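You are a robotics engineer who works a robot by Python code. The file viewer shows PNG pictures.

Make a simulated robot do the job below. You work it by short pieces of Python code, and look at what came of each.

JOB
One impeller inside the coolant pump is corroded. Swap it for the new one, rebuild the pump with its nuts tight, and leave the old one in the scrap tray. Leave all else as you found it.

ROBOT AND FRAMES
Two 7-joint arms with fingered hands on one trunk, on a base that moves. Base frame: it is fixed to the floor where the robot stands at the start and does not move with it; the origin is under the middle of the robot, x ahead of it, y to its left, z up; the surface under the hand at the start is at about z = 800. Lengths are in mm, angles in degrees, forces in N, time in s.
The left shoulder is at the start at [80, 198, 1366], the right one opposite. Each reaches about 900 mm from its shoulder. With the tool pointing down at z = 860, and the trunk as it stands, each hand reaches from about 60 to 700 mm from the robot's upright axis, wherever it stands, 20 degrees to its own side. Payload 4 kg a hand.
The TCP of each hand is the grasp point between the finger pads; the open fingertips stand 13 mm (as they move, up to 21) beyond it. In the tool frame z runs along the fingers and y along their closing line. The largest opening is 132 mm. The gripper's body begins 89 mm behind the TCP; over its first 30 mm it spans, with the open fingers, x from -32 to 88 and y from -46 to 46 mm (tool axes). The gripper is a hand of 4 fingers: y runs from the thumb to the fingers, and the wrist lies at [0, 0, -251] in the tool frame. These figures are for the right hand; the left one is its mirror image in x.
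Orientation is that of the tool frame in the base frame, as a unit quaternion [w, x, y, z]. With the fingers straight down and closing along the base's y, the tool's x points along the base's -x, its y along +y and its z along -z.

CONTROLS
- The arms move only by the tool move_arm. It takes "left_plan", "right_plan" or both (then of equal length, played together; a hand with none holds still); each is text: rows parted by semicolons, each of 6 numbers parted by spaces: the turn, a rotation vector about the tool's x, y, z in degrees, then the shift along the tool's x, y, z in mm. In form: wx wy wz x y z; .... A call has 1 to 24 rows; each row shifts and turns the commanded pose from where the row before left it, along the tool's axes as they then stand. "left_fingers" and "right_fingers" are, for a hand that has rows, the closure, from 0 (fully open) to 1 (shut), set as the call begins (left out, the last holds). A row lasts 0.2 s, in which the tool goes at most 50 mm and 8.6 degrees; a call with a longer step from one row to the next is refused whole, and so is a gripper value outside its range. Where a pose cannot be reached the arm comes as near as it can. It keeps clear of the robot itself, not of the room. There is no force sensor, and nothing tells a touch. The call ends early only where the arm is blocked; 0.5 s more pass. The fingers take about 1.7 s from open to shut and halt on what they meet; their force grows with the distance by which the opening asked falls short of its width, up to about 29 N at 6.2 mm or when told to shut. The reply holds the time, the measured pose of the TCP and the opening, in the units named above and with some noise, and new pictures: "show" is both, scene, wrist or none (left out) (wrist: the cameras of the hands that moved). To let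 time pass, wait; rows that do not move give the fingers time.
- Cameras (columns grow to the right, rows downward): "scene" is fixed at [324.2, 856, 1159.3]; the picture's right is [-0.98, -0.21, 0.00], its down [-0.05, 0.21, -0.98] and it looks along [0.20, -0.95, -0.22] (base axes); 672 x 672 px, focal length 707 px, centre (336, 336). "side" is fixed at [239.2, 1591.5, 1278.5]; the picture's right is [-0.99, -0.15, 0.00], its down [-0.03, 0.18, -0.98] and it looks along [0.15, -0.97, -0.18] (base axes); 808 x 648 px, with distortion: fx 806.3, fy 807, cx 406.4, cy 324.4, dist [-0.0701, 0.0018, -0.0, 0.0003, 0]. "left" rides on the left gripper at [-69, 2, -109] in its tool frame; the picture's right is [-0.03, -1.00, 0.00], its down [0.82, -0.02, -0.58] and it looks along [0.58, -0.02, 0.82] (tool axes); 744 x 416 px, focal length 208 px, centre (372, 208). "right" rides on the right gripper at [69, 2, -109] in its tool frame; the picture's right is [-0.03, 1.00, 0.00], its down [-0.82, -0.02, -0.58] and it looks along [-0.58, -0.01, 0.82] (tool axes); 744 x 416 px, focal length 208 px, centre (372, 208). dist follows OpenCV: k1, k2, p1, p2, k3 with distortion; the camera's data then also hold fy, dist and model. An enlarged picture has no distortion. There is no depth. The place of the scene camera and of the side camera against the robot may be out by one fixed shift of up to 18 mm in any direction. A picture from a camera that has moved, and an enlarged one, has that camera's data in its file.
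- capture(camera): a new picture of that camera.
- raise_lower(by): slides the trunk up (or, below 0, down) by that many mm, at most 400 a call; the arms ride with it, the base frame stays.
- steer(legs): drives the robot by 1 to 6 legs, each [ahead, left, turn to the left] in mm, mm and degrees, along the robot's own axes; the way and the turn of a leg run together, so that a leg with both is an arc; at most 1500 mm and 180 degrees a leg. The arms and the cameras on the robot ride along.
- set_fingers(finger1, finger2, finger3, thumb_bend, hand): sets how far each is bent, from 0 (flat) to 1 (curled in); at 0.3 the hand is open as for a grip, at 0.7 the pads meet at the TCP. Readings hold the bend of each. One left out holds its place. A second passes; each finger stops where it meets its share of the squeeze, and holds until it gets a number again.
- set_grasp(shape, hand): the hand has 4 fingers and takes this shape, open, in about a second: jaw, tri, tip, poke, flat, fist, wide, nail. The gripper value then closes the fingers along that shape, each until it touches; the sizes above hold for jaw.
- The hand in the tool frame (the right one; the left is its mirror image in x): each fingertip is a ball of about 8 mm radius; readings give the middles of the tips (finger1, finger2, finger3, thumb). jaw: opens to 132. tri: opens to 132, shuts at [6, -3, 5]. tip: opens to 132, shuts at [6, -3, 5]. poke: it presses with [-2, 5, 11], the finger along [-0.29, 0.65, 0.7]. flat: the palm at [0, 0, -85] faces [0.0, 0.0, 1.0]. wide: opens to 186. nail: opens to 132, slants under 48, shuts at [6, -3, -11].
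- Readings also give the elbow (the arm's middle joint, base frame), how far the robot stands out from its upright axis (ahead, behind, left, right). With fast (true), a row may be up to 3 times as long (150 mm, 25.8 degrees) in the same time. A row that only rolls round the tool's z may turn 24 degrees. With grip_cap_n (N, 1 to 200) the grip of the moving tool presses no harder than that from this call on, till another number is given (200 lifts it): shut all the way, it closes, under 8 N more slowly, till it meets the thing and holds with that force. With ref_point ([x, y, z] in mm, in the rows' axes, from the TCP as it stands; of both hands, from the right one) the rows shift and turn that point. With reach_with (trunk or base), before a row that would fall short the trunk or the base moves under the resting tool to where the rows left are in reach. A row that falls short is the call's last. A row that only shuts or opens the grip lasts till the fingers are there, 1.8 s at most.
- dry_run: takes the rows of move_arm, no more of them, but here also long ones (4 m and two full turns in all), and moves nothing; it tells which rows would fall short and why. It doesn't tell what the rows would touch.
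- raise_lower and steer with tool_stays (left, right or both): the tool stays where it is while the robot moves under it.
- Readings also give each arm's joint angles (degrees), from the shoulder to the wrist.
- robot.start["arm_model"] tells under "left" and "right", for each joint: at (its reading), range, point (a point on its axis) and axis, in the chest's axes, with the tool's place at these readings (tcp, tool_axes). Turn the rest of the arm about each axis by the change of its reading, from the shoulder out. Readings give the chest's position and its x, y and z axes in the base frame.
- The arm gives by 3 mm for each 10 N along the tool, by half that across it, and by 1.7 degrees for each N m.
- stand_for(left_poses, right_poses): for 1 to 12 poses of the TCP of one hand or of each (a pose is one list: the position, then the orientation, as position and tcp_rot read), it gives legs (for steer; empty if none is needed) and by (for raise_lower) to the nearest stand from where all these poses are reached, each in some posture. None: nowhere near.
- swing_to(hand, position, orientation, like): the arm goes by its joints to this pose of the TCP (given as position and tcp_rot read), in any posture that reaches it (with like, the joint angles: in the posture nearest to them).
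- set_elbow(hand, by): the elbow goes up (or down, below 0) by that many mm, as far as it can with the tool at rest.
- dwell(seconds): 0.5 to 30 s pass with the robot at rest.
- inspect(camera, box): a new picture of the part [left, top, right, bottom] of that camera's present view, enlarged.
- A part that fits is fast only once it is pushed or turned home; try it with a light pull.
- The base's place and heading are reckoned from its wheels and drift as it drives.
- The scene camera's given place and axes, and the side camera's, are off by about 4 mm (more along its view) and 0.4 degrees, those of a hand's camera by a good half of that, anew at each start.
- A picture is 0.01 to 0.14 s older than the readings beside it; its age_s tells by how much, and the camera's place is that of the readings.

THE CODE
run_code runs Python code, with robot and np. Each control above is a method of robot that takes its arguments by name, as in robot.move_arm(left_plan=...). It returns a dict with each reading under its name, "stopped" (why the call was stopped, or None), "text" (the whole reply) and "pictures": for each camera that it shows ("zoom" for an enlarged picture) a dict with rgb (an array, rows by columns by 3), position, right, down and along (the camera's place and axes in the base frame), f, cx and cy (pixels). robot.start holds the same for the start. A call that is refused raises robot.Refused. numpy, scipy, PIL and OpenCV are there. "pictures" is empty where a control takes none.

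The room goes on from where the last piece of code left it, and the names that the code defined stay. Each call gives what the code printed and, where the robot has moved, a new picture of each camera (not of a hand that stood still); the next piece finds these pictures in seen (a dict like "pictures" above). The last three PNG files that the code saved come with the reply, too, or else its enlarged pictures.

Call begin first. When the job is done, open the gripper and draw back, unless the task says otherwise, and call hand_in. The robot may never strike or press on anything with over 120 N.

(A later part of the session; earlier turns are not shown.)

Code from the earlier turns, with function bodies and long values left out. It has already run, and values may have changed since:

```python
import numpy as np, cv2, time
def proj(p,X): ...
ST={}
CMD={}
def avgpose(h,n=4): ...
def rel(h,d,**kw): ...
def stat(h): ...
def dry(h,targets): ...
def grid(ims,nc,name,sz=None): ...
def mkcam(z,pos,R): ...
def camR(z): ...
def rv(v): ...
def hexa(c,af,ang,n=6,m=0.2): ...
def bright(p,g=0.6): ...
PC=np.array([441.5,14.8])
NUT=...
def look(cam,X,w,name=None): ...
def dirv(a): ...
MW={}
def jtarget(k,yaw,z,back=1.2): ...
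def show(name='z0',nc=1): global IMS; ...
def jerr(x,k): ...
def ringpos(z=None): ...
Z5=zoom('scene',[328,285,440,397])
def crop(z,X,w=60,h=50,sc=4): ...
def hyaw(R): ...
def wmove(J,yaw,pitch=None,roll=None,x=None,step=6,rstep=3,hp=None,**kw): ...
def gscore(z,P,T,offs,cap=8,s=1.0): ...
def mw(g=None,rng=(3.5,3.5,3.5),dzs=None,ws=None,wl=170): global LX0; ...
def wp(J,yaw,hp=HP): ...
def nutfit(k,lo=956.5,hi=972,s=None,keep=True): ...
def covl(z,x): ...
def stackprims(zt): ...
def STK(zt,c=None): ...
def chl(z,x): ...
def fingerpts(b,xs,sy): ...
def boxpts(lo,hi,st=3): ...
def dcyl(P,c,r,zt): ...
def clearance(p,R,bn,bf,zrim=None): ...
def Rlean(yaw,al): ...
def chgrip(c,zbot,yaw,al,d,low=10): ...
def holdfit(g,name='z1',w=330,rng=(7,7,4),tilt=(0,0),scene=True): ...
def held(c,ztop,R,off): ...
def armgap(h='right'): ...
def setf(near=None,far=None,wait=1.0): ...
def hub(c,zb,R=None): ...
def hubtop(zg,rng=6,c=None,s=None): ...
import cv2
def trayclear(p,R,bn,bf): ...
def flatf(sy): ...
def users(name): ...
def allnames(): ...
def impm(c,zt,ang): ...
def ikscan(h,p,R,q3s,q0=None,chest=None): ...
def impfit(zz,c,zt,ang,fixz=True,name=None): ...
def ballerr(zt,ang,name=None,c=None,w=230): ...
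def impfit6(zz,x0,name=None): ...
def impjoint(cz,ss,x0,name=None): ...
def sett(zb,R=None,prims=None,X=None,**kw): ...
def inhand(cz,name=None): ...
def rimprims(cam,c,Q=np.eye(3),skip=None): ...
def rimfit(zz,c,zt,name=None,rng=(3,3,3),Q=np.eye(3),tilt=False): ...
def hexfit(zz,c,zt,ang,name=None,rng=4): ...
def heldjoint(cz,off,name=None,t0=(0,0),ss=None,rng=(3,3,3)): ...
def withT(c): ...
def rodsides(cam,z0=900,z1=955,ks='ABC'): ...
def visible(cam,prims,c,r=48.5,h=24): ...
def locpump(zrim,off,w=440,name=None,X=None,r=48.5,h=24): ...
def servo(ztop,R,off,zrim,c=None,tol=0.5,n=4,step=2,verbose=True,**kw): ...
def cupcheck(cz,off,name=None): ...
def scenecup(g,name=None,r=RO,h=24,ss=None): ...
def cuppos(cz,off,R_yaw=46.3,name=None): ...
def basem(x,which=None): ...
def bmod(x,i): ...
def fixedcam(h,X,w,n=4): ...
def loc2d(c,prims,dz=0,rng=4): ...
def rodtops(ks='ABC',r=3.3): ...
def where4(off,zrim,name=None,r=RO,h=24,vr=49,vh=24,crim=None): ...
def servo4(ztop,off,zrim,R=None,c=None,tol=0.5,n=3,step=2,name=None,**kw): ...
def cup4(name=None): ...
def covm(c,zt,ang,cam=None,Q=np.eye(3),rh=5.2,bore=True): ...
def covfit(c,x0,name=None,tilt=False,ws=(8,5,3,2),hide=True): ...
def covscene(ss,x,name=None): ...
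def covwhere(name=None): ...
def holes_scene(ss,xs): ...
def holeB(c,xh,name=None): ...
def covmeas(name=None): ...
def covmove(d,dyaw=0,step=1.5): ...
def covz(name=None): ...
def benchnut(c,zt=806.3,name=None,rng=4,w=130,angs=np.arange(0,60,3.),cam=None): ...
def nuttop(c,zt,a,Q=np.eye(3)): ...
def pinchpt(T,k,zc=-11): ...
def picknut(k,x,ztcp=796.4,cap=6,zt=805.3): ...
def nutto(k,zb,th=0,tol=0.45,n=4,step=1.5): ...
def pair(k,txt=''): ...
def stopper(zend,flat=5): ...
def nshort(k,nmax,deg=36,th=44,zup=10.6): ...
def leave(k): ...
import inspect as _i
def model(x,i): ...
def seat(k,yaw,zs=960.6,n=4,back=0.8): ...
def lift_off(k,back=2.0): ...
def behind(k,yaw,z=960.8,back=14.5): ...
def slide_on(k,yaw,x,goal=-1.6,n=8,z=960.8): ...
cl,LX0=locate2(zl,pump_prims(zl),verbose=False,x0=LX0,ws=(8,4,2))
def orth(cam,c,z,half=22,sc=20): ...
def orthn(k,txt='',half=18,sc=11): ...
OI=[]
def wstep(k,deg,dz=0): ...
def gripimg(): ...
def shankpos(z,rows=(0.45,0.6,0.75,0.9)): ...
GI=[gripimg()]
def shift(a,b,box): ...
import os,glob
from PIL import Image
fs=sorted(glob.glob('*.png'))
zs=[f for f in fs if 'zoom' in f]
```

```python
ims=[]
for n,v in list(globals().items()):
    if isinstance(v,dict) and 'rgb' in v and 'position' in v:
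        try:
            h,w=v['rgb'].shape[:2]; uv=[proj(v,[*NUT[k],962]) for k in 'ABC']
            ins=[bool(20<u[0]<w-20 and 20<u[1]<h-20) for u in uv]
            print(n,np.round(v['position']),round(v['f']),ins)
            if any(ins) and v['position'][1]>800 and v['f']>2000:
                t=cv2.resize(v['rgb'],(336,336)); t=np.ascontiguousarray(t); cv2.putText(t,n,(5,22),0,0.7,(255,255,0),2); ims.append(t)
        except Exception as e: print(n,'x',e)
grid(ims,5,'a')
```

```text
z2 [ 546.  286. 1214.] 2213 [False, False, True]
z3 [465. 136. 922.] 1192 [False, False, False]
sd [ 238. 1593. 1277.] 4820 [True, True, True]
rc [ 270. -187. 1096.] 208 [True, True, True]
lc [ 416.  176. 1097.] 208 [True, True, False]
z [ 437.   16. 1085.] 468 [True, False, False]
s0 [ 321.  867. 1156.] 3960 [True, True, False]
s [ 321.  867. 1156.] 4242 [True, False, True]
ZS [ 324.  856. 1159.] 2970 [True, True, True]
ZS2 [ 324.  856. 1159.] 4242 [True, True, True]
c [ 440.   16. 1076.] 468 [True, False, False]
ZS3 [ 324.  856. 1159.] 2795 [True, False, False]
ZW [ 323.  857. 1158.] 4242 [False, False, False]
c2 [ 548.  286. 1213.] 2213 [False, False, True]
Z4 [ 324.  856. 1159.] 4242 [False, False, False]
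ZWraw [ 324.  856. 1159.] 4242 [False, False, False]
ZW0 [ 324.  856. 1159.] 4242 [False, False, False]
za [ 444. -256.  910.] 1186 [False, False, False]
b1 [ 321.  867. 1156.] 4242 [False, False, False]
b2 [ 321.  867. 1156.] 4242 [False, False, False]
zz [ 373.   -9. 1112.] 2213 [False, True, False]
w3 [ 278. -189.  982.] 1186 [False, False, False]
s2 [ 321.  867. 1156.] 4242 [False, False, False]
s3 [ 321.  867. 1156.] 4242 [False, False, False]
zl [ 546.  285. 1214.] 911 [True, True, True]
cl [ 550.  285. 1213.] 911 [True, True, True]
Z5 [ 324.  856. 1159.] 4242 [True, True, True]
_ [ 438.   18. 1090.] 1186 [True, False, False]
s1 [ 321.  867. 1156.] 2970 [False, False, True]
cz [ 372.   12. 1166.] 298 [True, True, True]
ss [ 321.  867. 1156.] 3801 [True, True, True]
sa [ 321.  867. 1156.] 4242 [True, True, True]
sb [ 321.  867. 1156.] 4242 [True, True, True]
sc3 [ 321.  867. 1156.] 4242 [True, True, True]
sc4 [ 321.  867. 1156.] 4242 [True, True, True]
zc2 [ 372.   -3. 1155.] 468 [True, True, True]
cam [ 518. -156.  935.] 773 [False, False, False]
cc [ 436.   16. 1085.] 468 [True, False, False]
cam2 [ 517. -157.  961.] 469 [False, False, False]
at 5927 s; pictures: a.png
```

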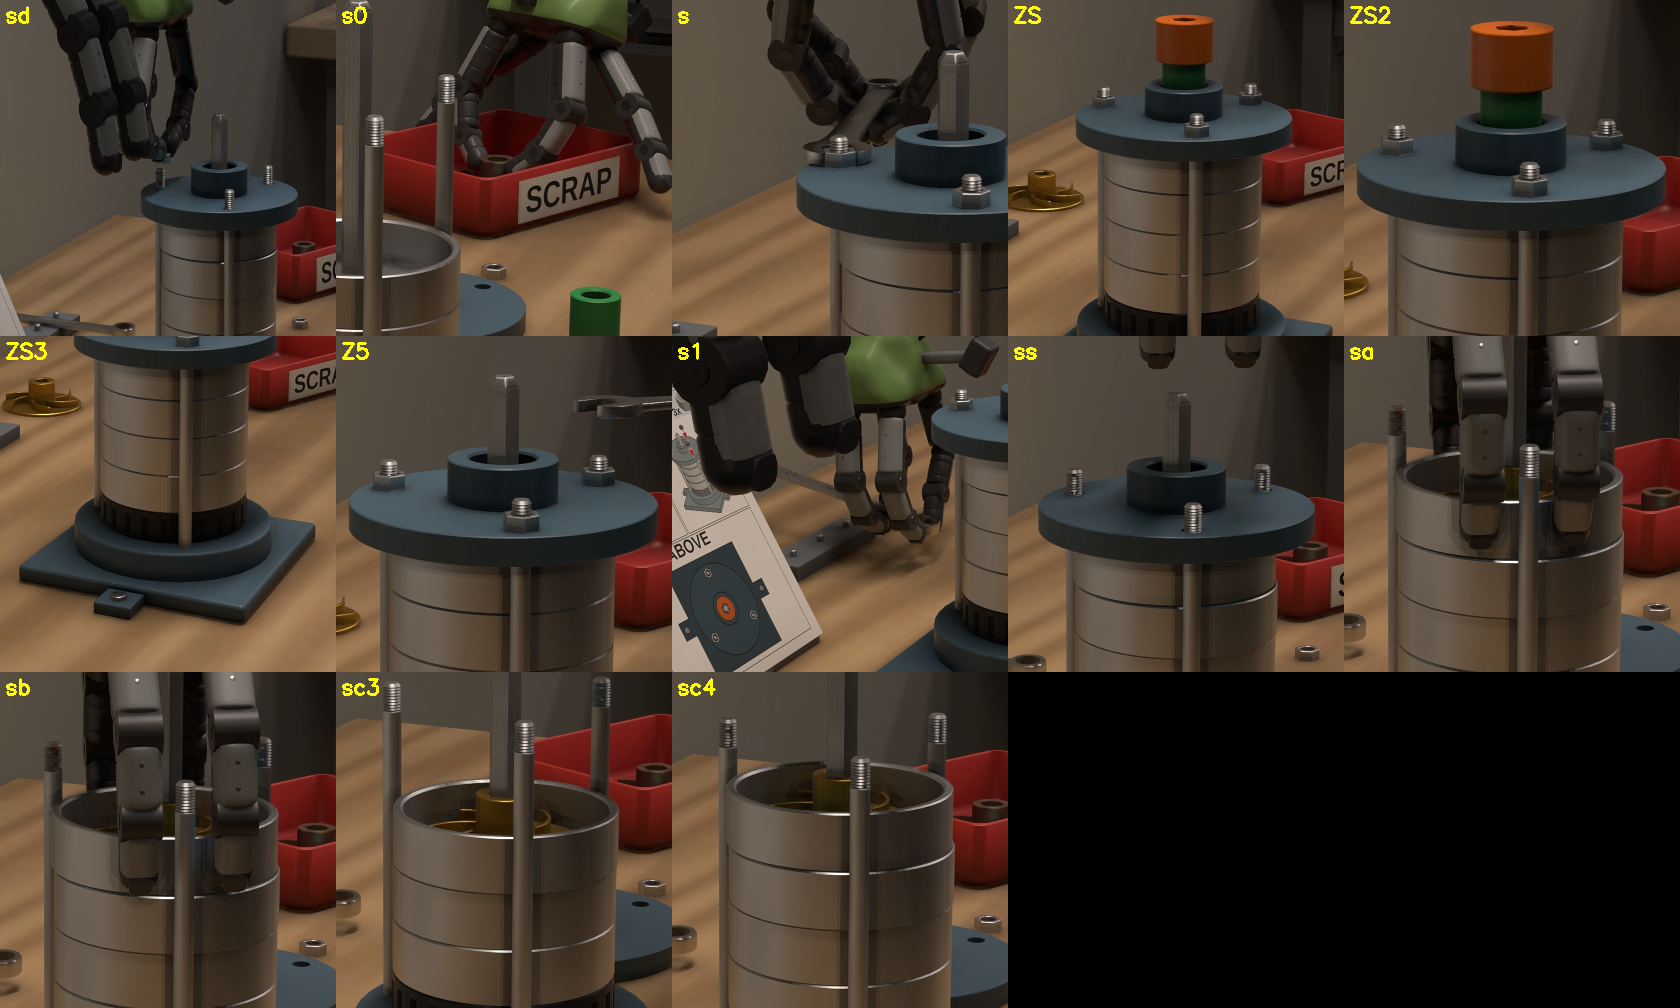

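```python
def draw_off(k):
    yaw=hyaw(CMD['right'][1]); a=dirv(yaw+13)
    rel('right',np.r_[-4*a,0.5],step=0.9); rel('right',np.r_[-4*a,3],step=0.9)
    x=mw(np.r_[jtarget(k,yaw,964,9),yaw,0,0],rng=(4,4,4)); e=jerr(x,k); print('  off',e,MW['score'])
    if e[0]>-5.5: print('still stuck?'); return False
    rel('right',np.r_[-1*a,6],step=1.5); rel('right',np.r_[3*a,12],step=3)
    x=mw(rng=(5,5,5)); p,R=MW['T']; print('  free',jerr(x,k),np.round(x[3:],1),np.round(R.T@(x[:3]-p),1),ringpos(),MW['score']); return True
IMS=[]; print(draw_off('C')); show('a')
def samebox(z):
    l=336-z['cx']/6; t=336-z['cy']/6; return robot.inspect(camera='scene',box=[l,t,l+112,t+112])['pictures']['zoom']
def cmpn(ref=Z5):
    now=samebox(ref); print(ref['cx'],ref['cy'],now['cx'],now['cy']); cal=look('scene',[*PC,965],112); rows=[]
    c=dict(cal); c['cx']=now['cx']; c['cy']=now['cy']; out=[]
    for k in 'CAB':
        u,v=np.round(proj(c,[*NUT[k],963])).astype(int)
        pr=[bright(cv2.resize(z['rgb'][v-40:v+40,u-42:u+42],None,fx=3.5,fy=3.5,interpolation=cv2.INTER_CUBIC)) for z in (ref,now)]
        out+=pr
    im=np.hstack(out)
    cv2.imwrite('b.png',im[:,:,::-1]); return now
now=cmpn(); print(nutfit('C',956,959)); IMS=[]
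```

```text
off [ -7.8   0.8 964.1] 1.51
  free [ -6.9   1.5 982.8] [40.5 -0.6 -0.2] [-122.7    0.3  -43.4] [20.6  0.9  0.2] 1.58
True
48.0 306.0 48.0 306.0
(np.float64(957.0), np.float64(26.0), 0.86)
at 5933 s; pictures: scene, right, side, a.png, b.png
```

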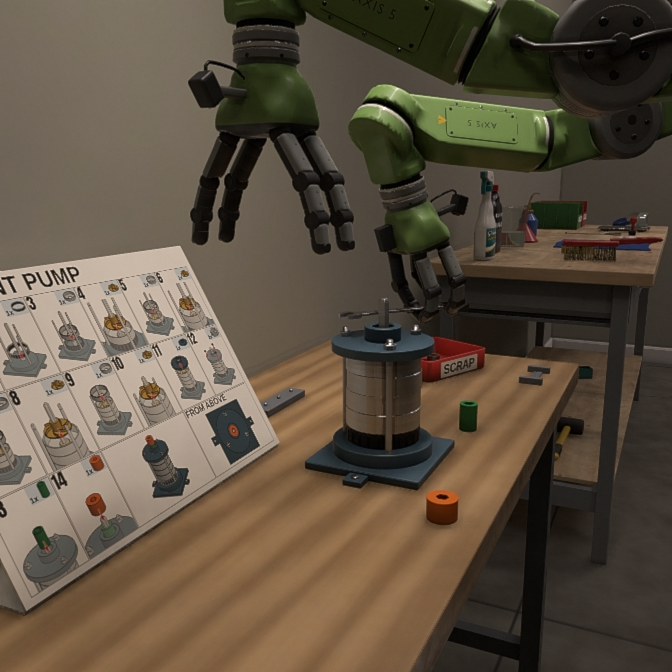

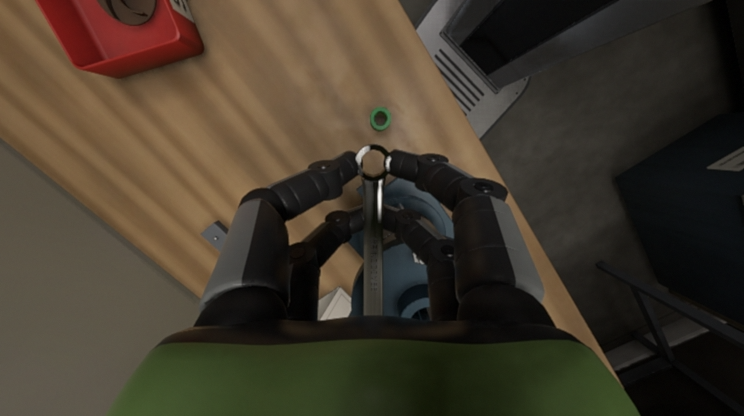

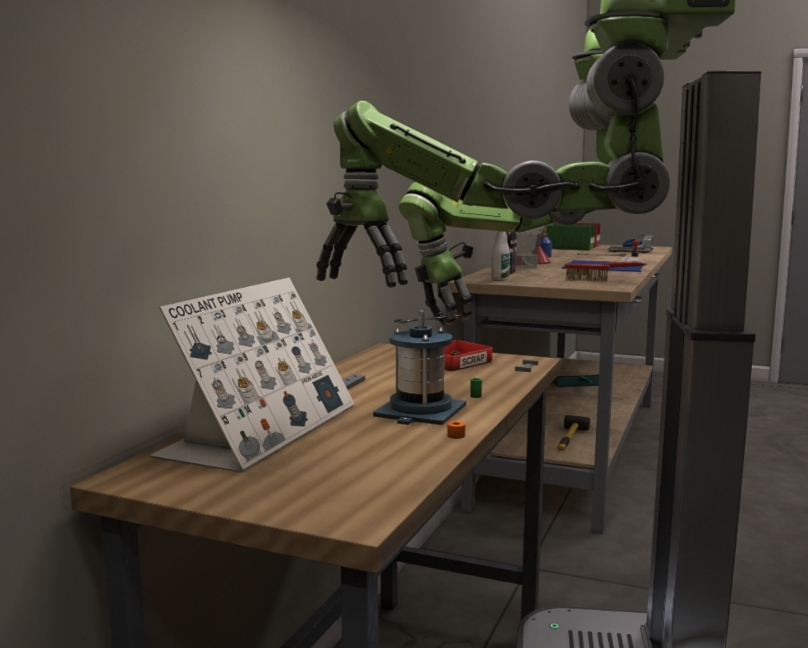

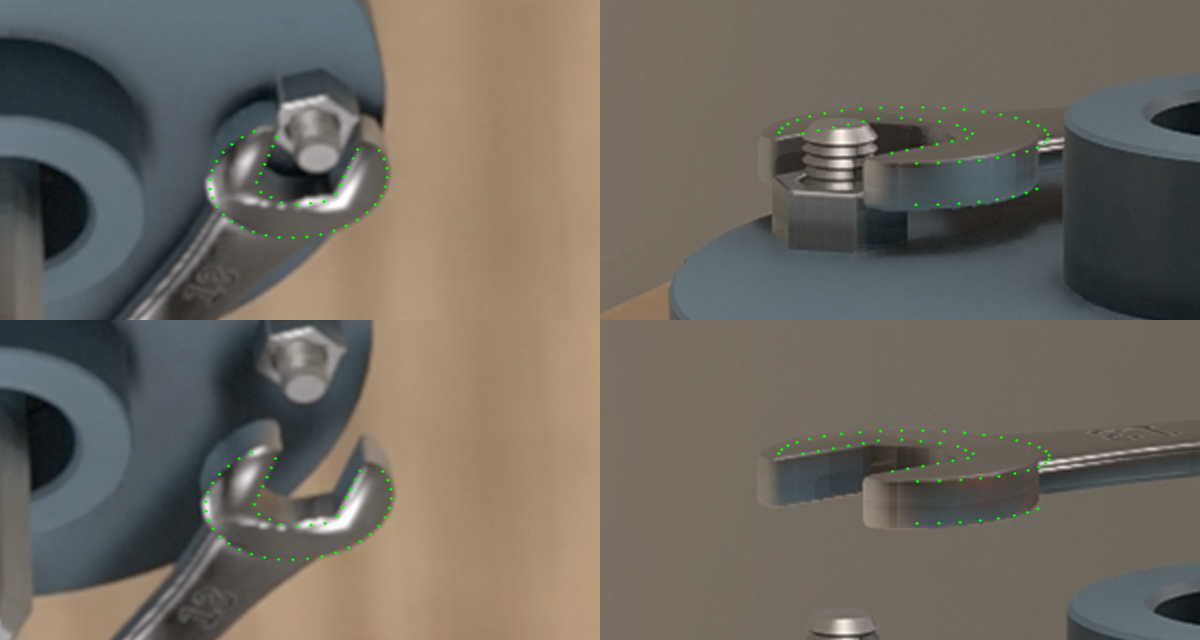

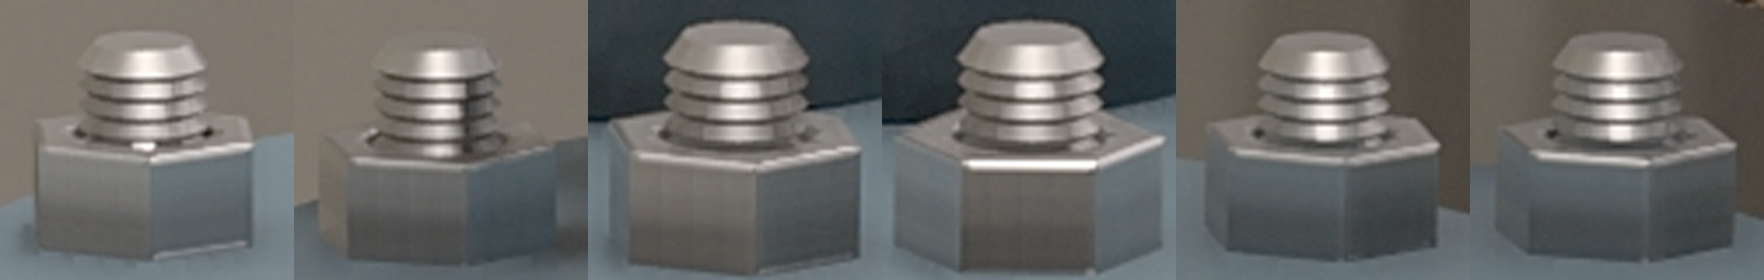

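```python
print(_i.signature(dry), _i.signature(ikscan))
JH=np.array([-123.0,0.0,-43.0]); HP=18.0
def wpp(k,yaw,z,back=1.5): return wp(jtarget(k,yaw,z,back),yaw,HP)
def path(ps,step=40,rs=8):
    out=[]; p0,Ra=CMD['right']
    for p,R in ps:
        out.append((p,R))
    return out
for name,ps in [('B160',[wpp('B',60,1000)]+[wpp('B',y,1000) for y in (100,130,160)]+[wpp('B',y,961) for y in (160,145,130,115,100,85,70)]),
                ('B100',[wpp('B',60,1000),wpp('B',100,985)]+[wpp('B',y,961) for y in (100,85,70,55,40,25,10)]),
                ('A',[wpp('B',60,1000),wpp('A',54,1000)]+[wpp('A',y,961) for y in (54,39,24,9,-6,-21,-36)])]:
    try:
        r=dry('right',ps); print(name, r if isinstance(r,str) else (r or {}).get('text','')[:600])
    except Exception as e: print(name,'ERR',e)
```

```text
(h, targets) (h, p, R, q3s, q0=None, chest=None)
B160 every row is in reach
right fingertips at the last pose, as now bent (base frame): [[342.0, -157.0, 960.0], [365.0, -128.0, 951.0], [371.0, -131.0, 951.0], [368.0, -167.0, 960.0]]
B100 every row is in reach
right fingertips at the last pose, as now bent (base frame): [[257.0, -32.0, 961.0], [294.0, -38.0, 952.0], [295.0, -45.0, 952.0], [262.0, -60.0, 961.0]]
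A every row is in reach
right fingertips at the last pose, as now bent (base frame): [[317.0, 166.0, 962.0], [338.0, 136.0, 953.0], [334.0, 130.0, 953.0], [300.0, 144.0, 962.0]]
at 5933 s; pictures: scene, side
```

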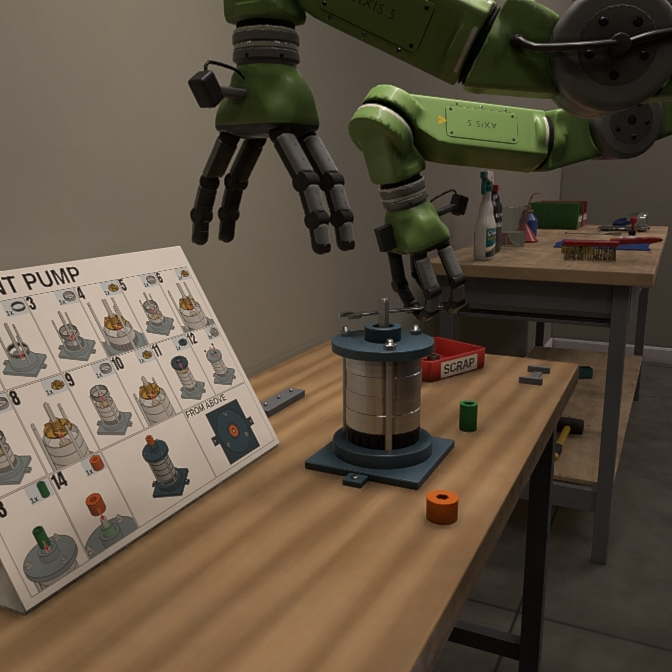

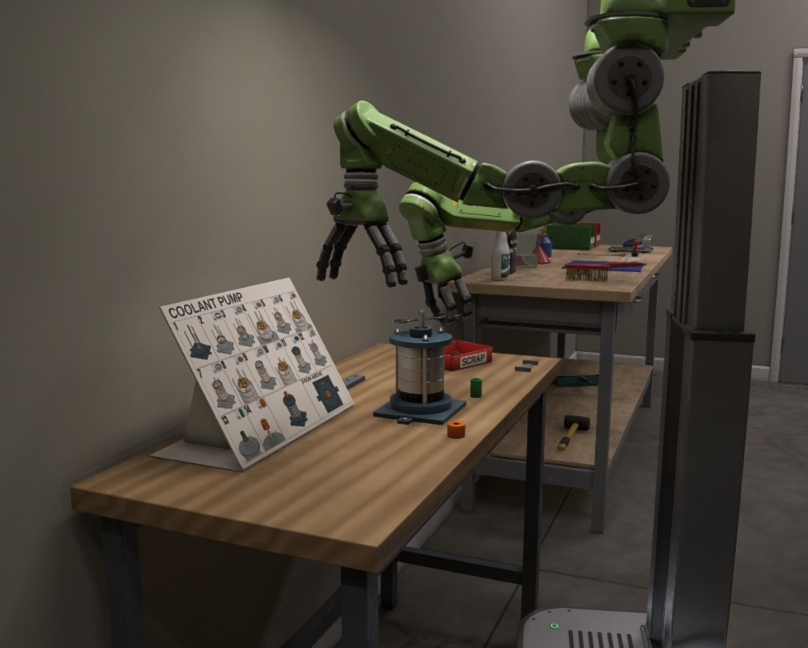

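```python
IMS=[]; OI=[]
wmove([460,-45,986],70,step=8,rstep=3); wmove(jtarget('B',100,982,14.5),100,step=8,rstep=3)
x=mw(rng=(6,6,6)); p,R=MW['T']; print(jerr(x,'B'),x[3:],R.T@(x[:3]-p),MW['score']); show('a')
def nutang(k,a0):
    z2=look('left',[*NUT[k],963],70); c2=mkcam(z2,z2['position']+LX0[:3],rv(LX0[3:])@camR(z2))
    gr=np.stack(np.meshgrid(np.arange(-1.5,1.51,0.15),np.arange(-1.5,1.51,0.15),[0],indexing='ij'),-1).reshape(-1,3); res=[]
    for a in np.arange(a0-10,a0+10.1,1):
        sc_=gscore(c2,*hexa([*NUT[k],963.4],13,a) if False else nuttop(NUT[k],963.4,a),gr,cap=6); res.append((round(float(sc_.max()),3),a))
    return sorted(res)[::-1][:4]
try: print(nutang('B',22))
except Exception as e: print('ERR',e)
cv2.imwrite('b.png',orthn('B','B',14,30)[:,:,::-1]); print(nutfit('B',956,959)); IMS=[]
```

```text
[-11.5  -0.1 982.5] [100.1  -0.8  -0.9] [-125.3    1.1  -45.5] 1.54
[(0.841, np.float64(16.0)), (0.836, np.float64(15.0)), (0.829, np.float64(14.0)), (0.828, np.float64(13.0))]
(np.float64(956.7), np.float64(20.0), 0.92)
at 5938 s; pictures: scene, right, side, a.png, b.png
```

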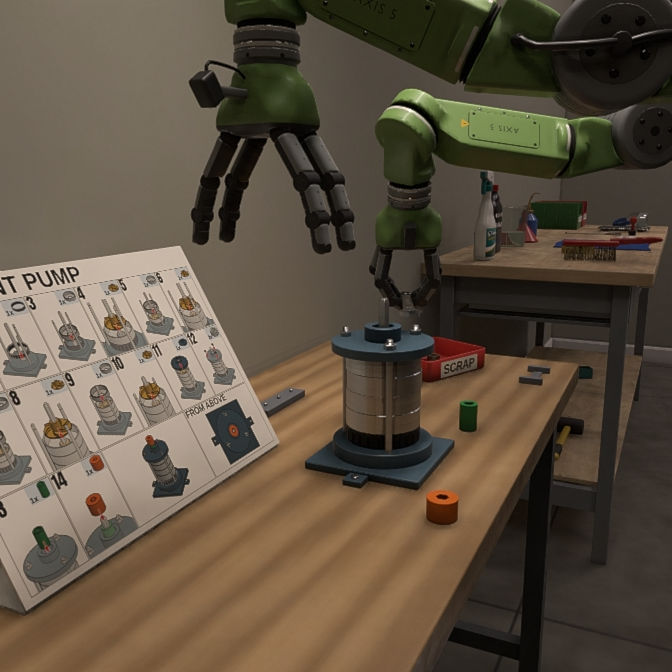

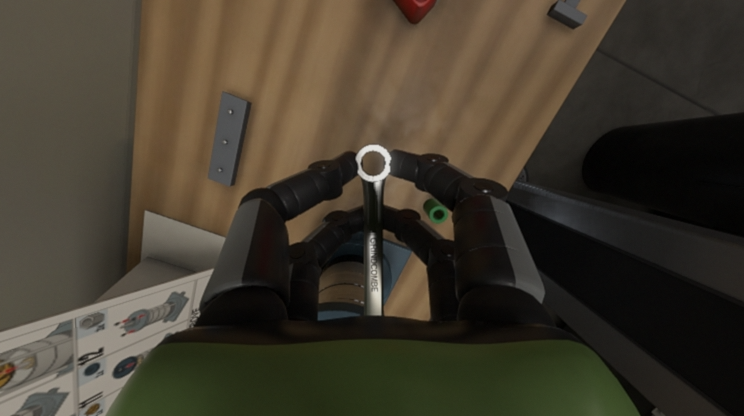

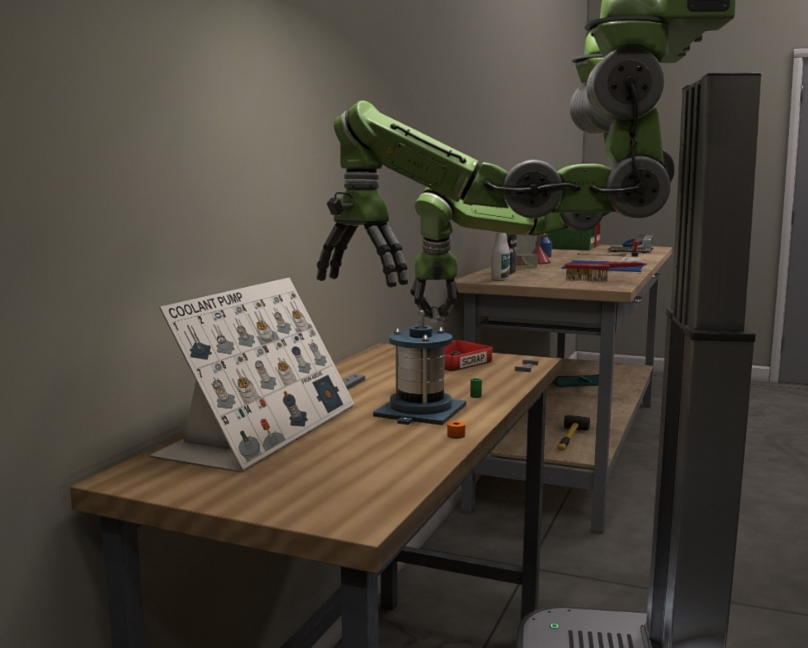

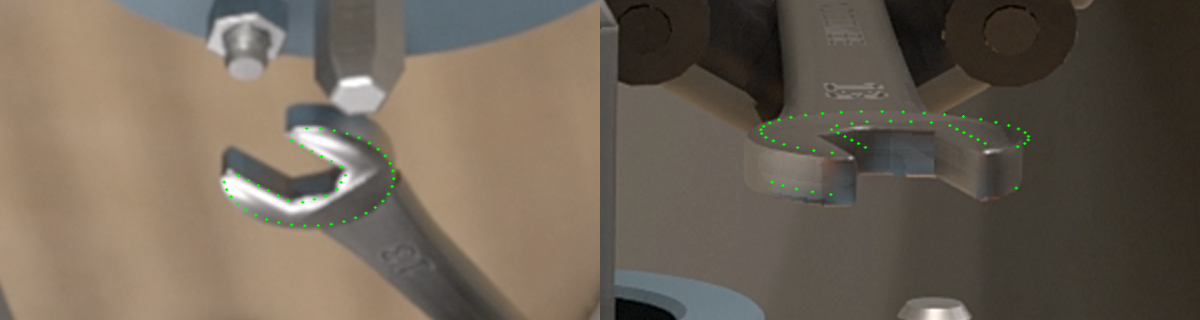

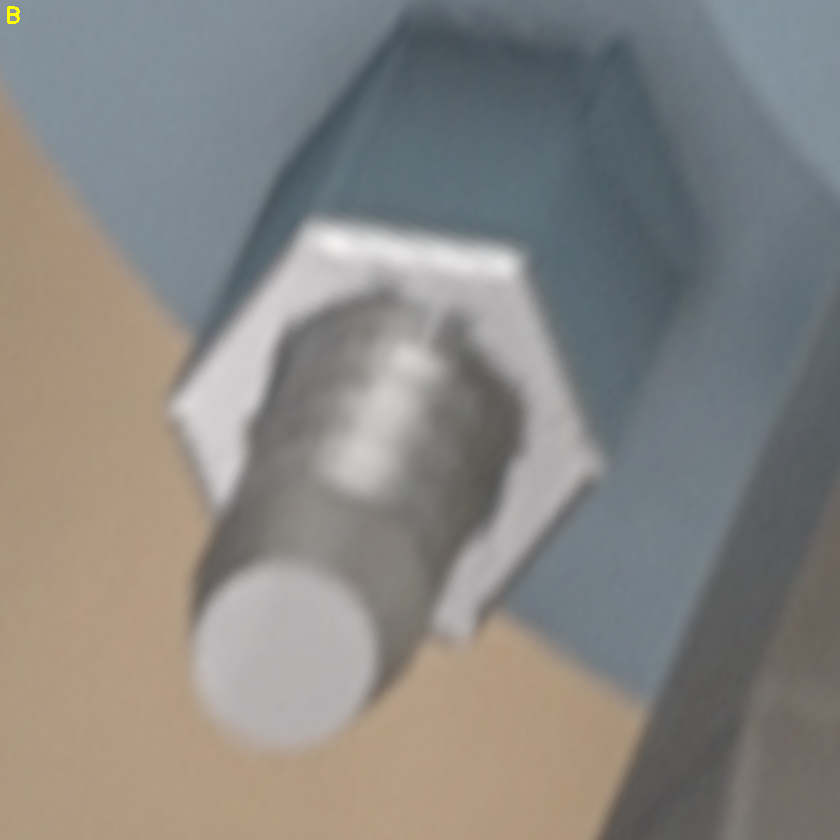

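```python
IMS=[]; x=behind('B',98.5,z=961.0,back=15)
show('a'); cv2.imwrite('b.png',orthn('B','B',24,18)[:,:,::-1])
```

```text
behind [-15.8  -0.4 982.9] [98.5  0.2 -0.1] 1.57
  behind [-16.3   0.3 961.3] [99.4 -0.2  0.1] 1.22
at 5942 s; pictures: scene, right, side, a.png, b.png
```

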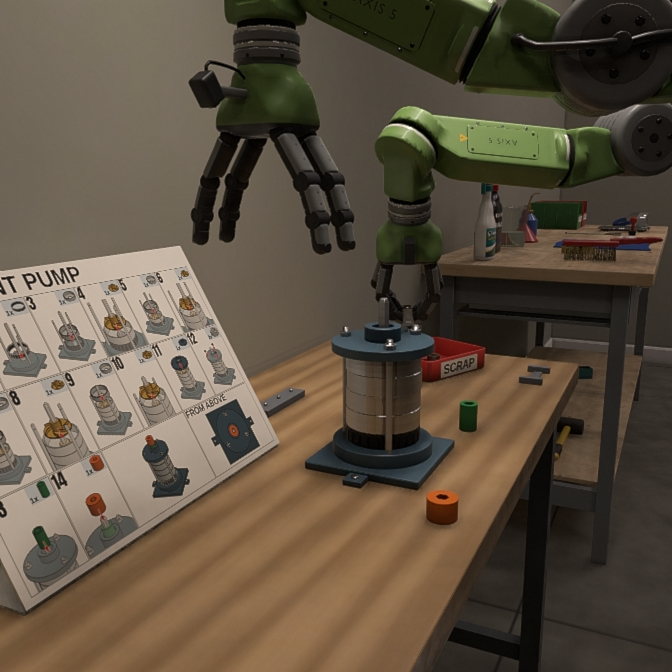

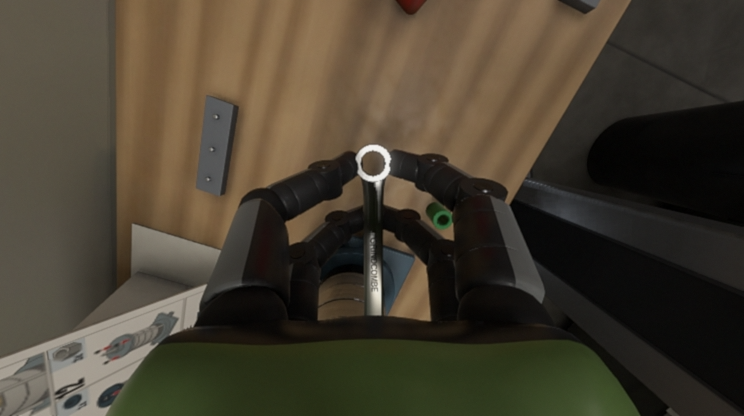

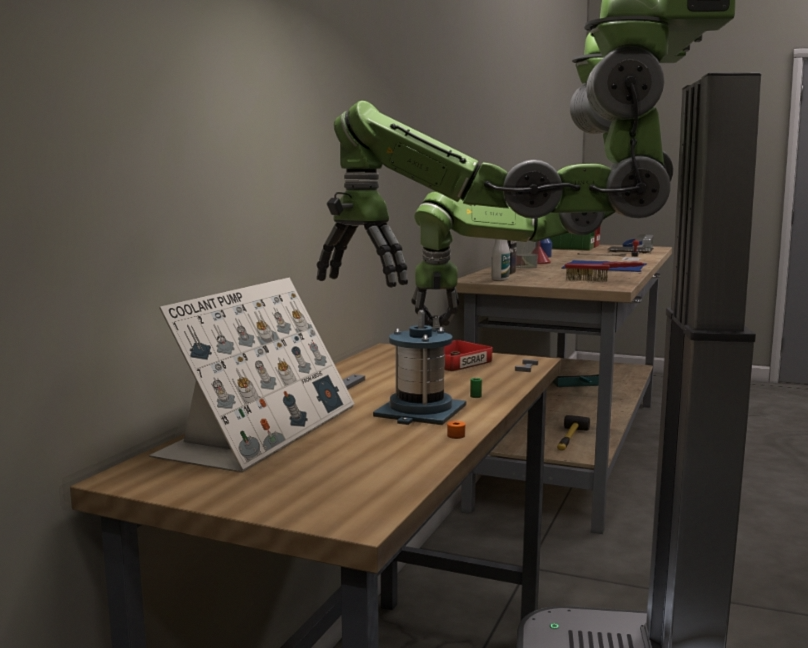

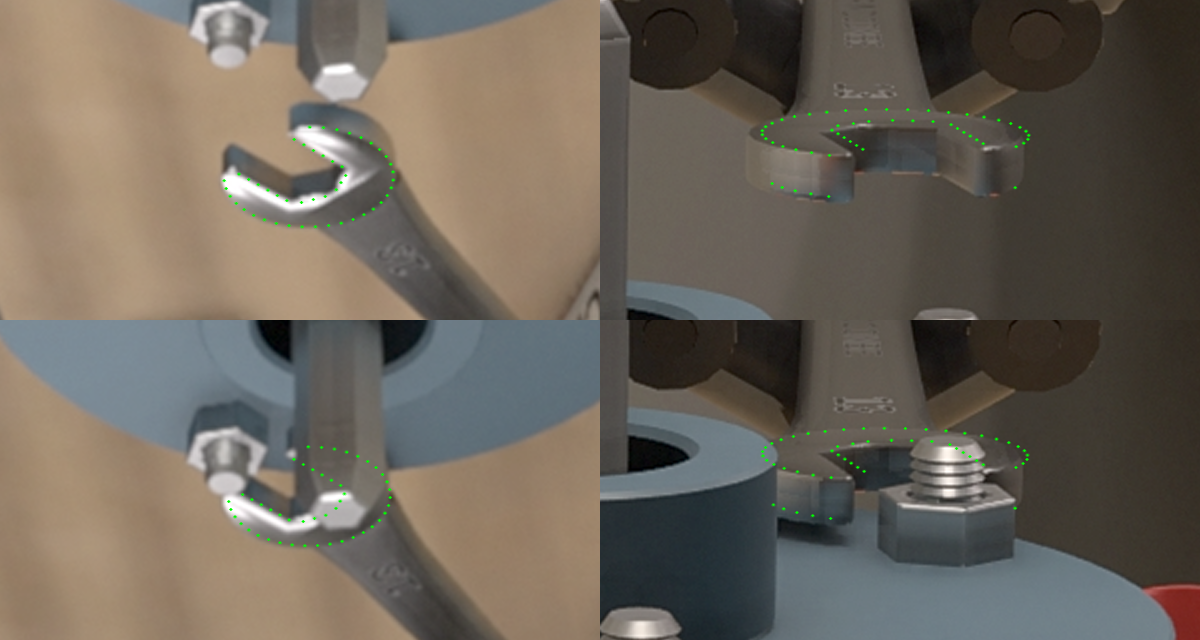

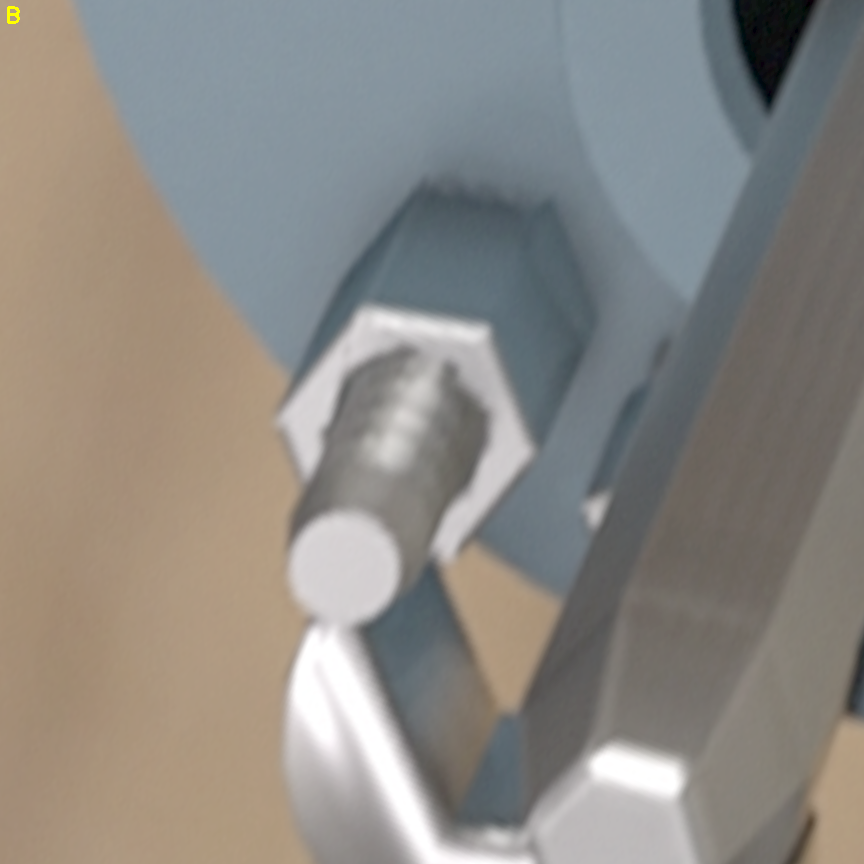

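```python
def slide2(k,yaw,dist,lat=0):
    a=dirv(yaw+13.5); nn=dirv(yaw+103.5); n=int(np.ceil(dist/3.2)); e0=avgpose('right',2)[0]-CMD['right'][0]
    for i in range(n):
        rel('right',np.r_[dist/n*a+(lat*nn if i==0 else 0),0],step=0.9); e=avgpose('right',2)[0]-CMD['right'][0]-e0; rg=ringpos()
        print('  step',i,'lag along %.1f across %.1f'%(e[:2]@a,e[:2]@nn),'ring',np.round(rg,2)); OI.append(orthn(k,'%s %d'%(k,i)))
        if e[:2]@a<-2.8: print('  stalls'); return False
    return True
OI=[]; print(slide2('B',99,14.5,lat=0.4)); grid(OI,3,'a')
s=look('scene',[*NUT['B'],963],112); cv2.imwrite('b.png',crop(s,[*NUT['B'],963],100,60,5)[:,:,::-1])
```

```text
step 0 lag along -0.7 across 0.5 ring [20.8  0.9  1.2]
  step 1 lag along -0.3 across 1.4 ring [20.4  0.8  0.9]
  step 2 lag along 0.2 across 1.9 ring [20.4  0.8  0.9]
  step 3 lag along 1.4 across 3.0 ring [20.4  0.9  0.9]
  step 4 lag along 1.1 across 1.9 ring [20.4  0.8  0.9]
True
at 5954 s; pictures: scene, right, side, a.png, b.png
```

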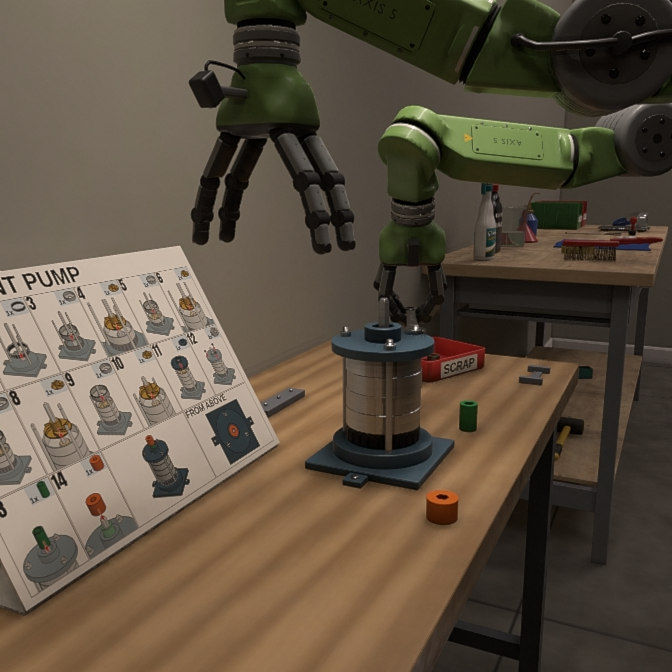

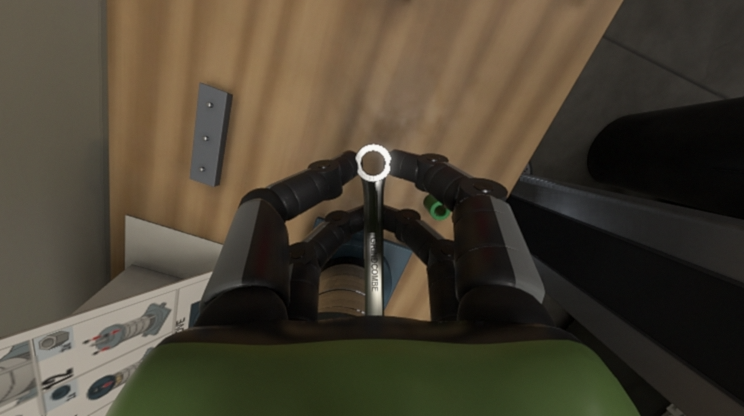

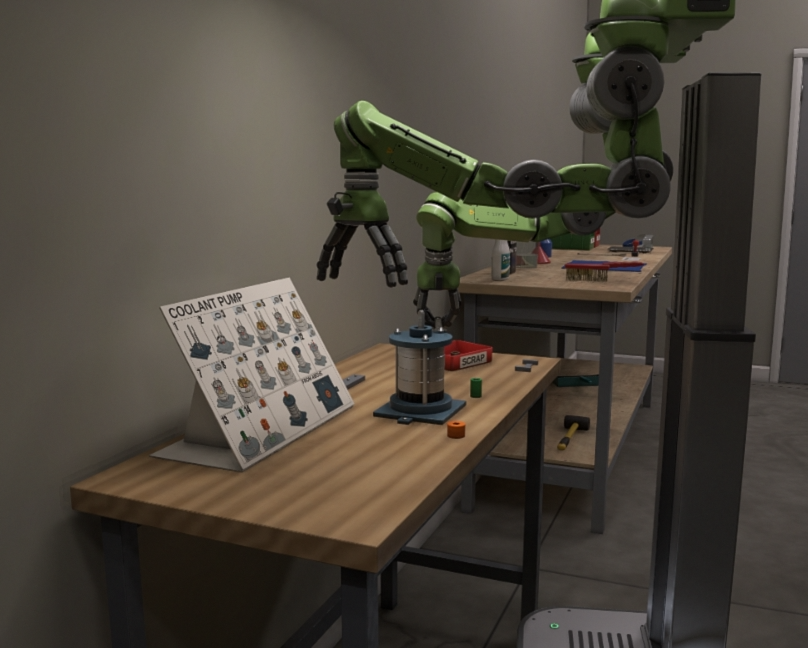

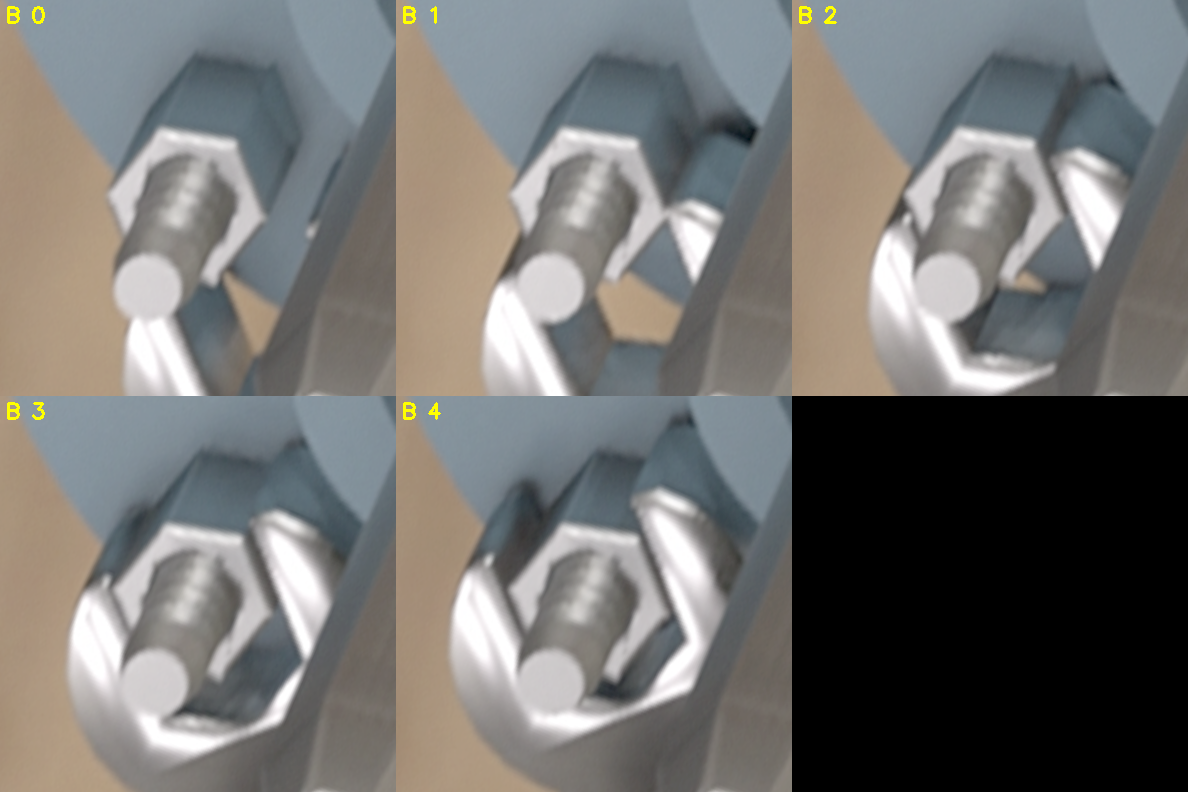

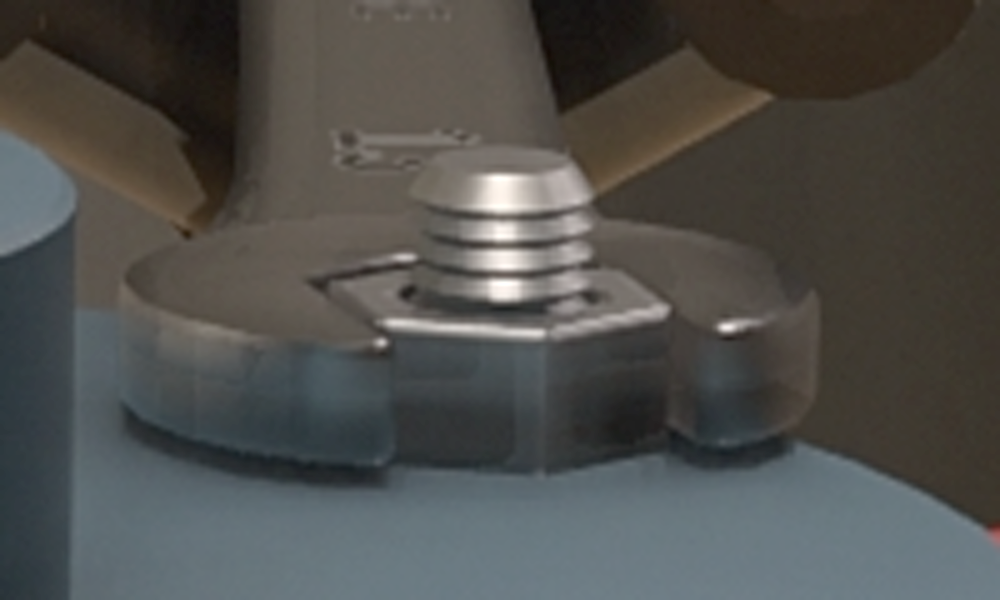

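```python
OI=[]; l0=wstep('B',0.01)
for d in (-12,-12,-14,-14,-14,-14,-13):
    l=wstep('B',d); q=ST['right_joints'] if 'right_joints' in ST else None
    if l[1]<l0[1]-1.5 or abs(l[0]-l0[0])>4: print('resistance'); break
stat('right'); grid(OI,4,'a')
```

```text
cmd yaw -261.7 | arm lag n -1.1 a 0.6 z -1.5 yawerr -0.2 | ring [20.4  0.8  0.9] tips y [14.9, 2.6, -4.1, -12.5]
cmd yaw 86.3 | arm lag n -2.3 a 0.2 z -0.6 yawerr -0.3 | ring [20.4  0.8  0.9] tips y [14.9, 2.6, -4.1, -13.0]
cmd yaw 74.3 | arm lag n -1.5 a 1.1 z -1.3 yawerr -0.2 | ring [20.6  0.8  1. ] tips y [14.9, 2.6, -4.1, -13.0]
cmd yaw 60.3 | arm lag n -1.9 a 0.1 z -0.6 yawerr -0.2 | ring [20.6  0.7  1.1] tips y [14.9, 2.6, -4.1, -13.0]
cmd yaw 46.3 | arm lag n -1.2 a 1.2 z -0.6 yawerr -0.2 | ring [20.8  0.8  0.5] tips y [14.9, 2.6, -4.1, -13.0]
cmd yaw 32.3 | arm lag n 0.5 a -0.1 z 0.3 yawerr -0.5 | ring [20.7  0.8  0.3] tips y [14.9, 2.6, -4.1, -13.0]
cmd yaw 18.3 | arm lag n -1.0 a 0.3 z -0.1 yawerr -0.1 | ring [20.4  0.7  0.8] tips y [14.9, 2.6, -4.1, -12.9]
cmd yaw 5.3 | arm lag n 0.1 a -0.4 z 0.8 yawerr -0.2 | ring [20.3  0.7  0.8] tips y [14.9, 2.6, -4.1, -12.4]
right pos [272.2 -35.1 957.8] err [-0.4  0.   0.8] [ 0.2  0.3 -0.1] open 11.4 q [-32.1, -42.3, 76.3, 64.0, 126.2, 151.2, 56.5] chest 1432.8 t 5982.0
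at 5982 s; pictures: scene, right, side, a.png
```

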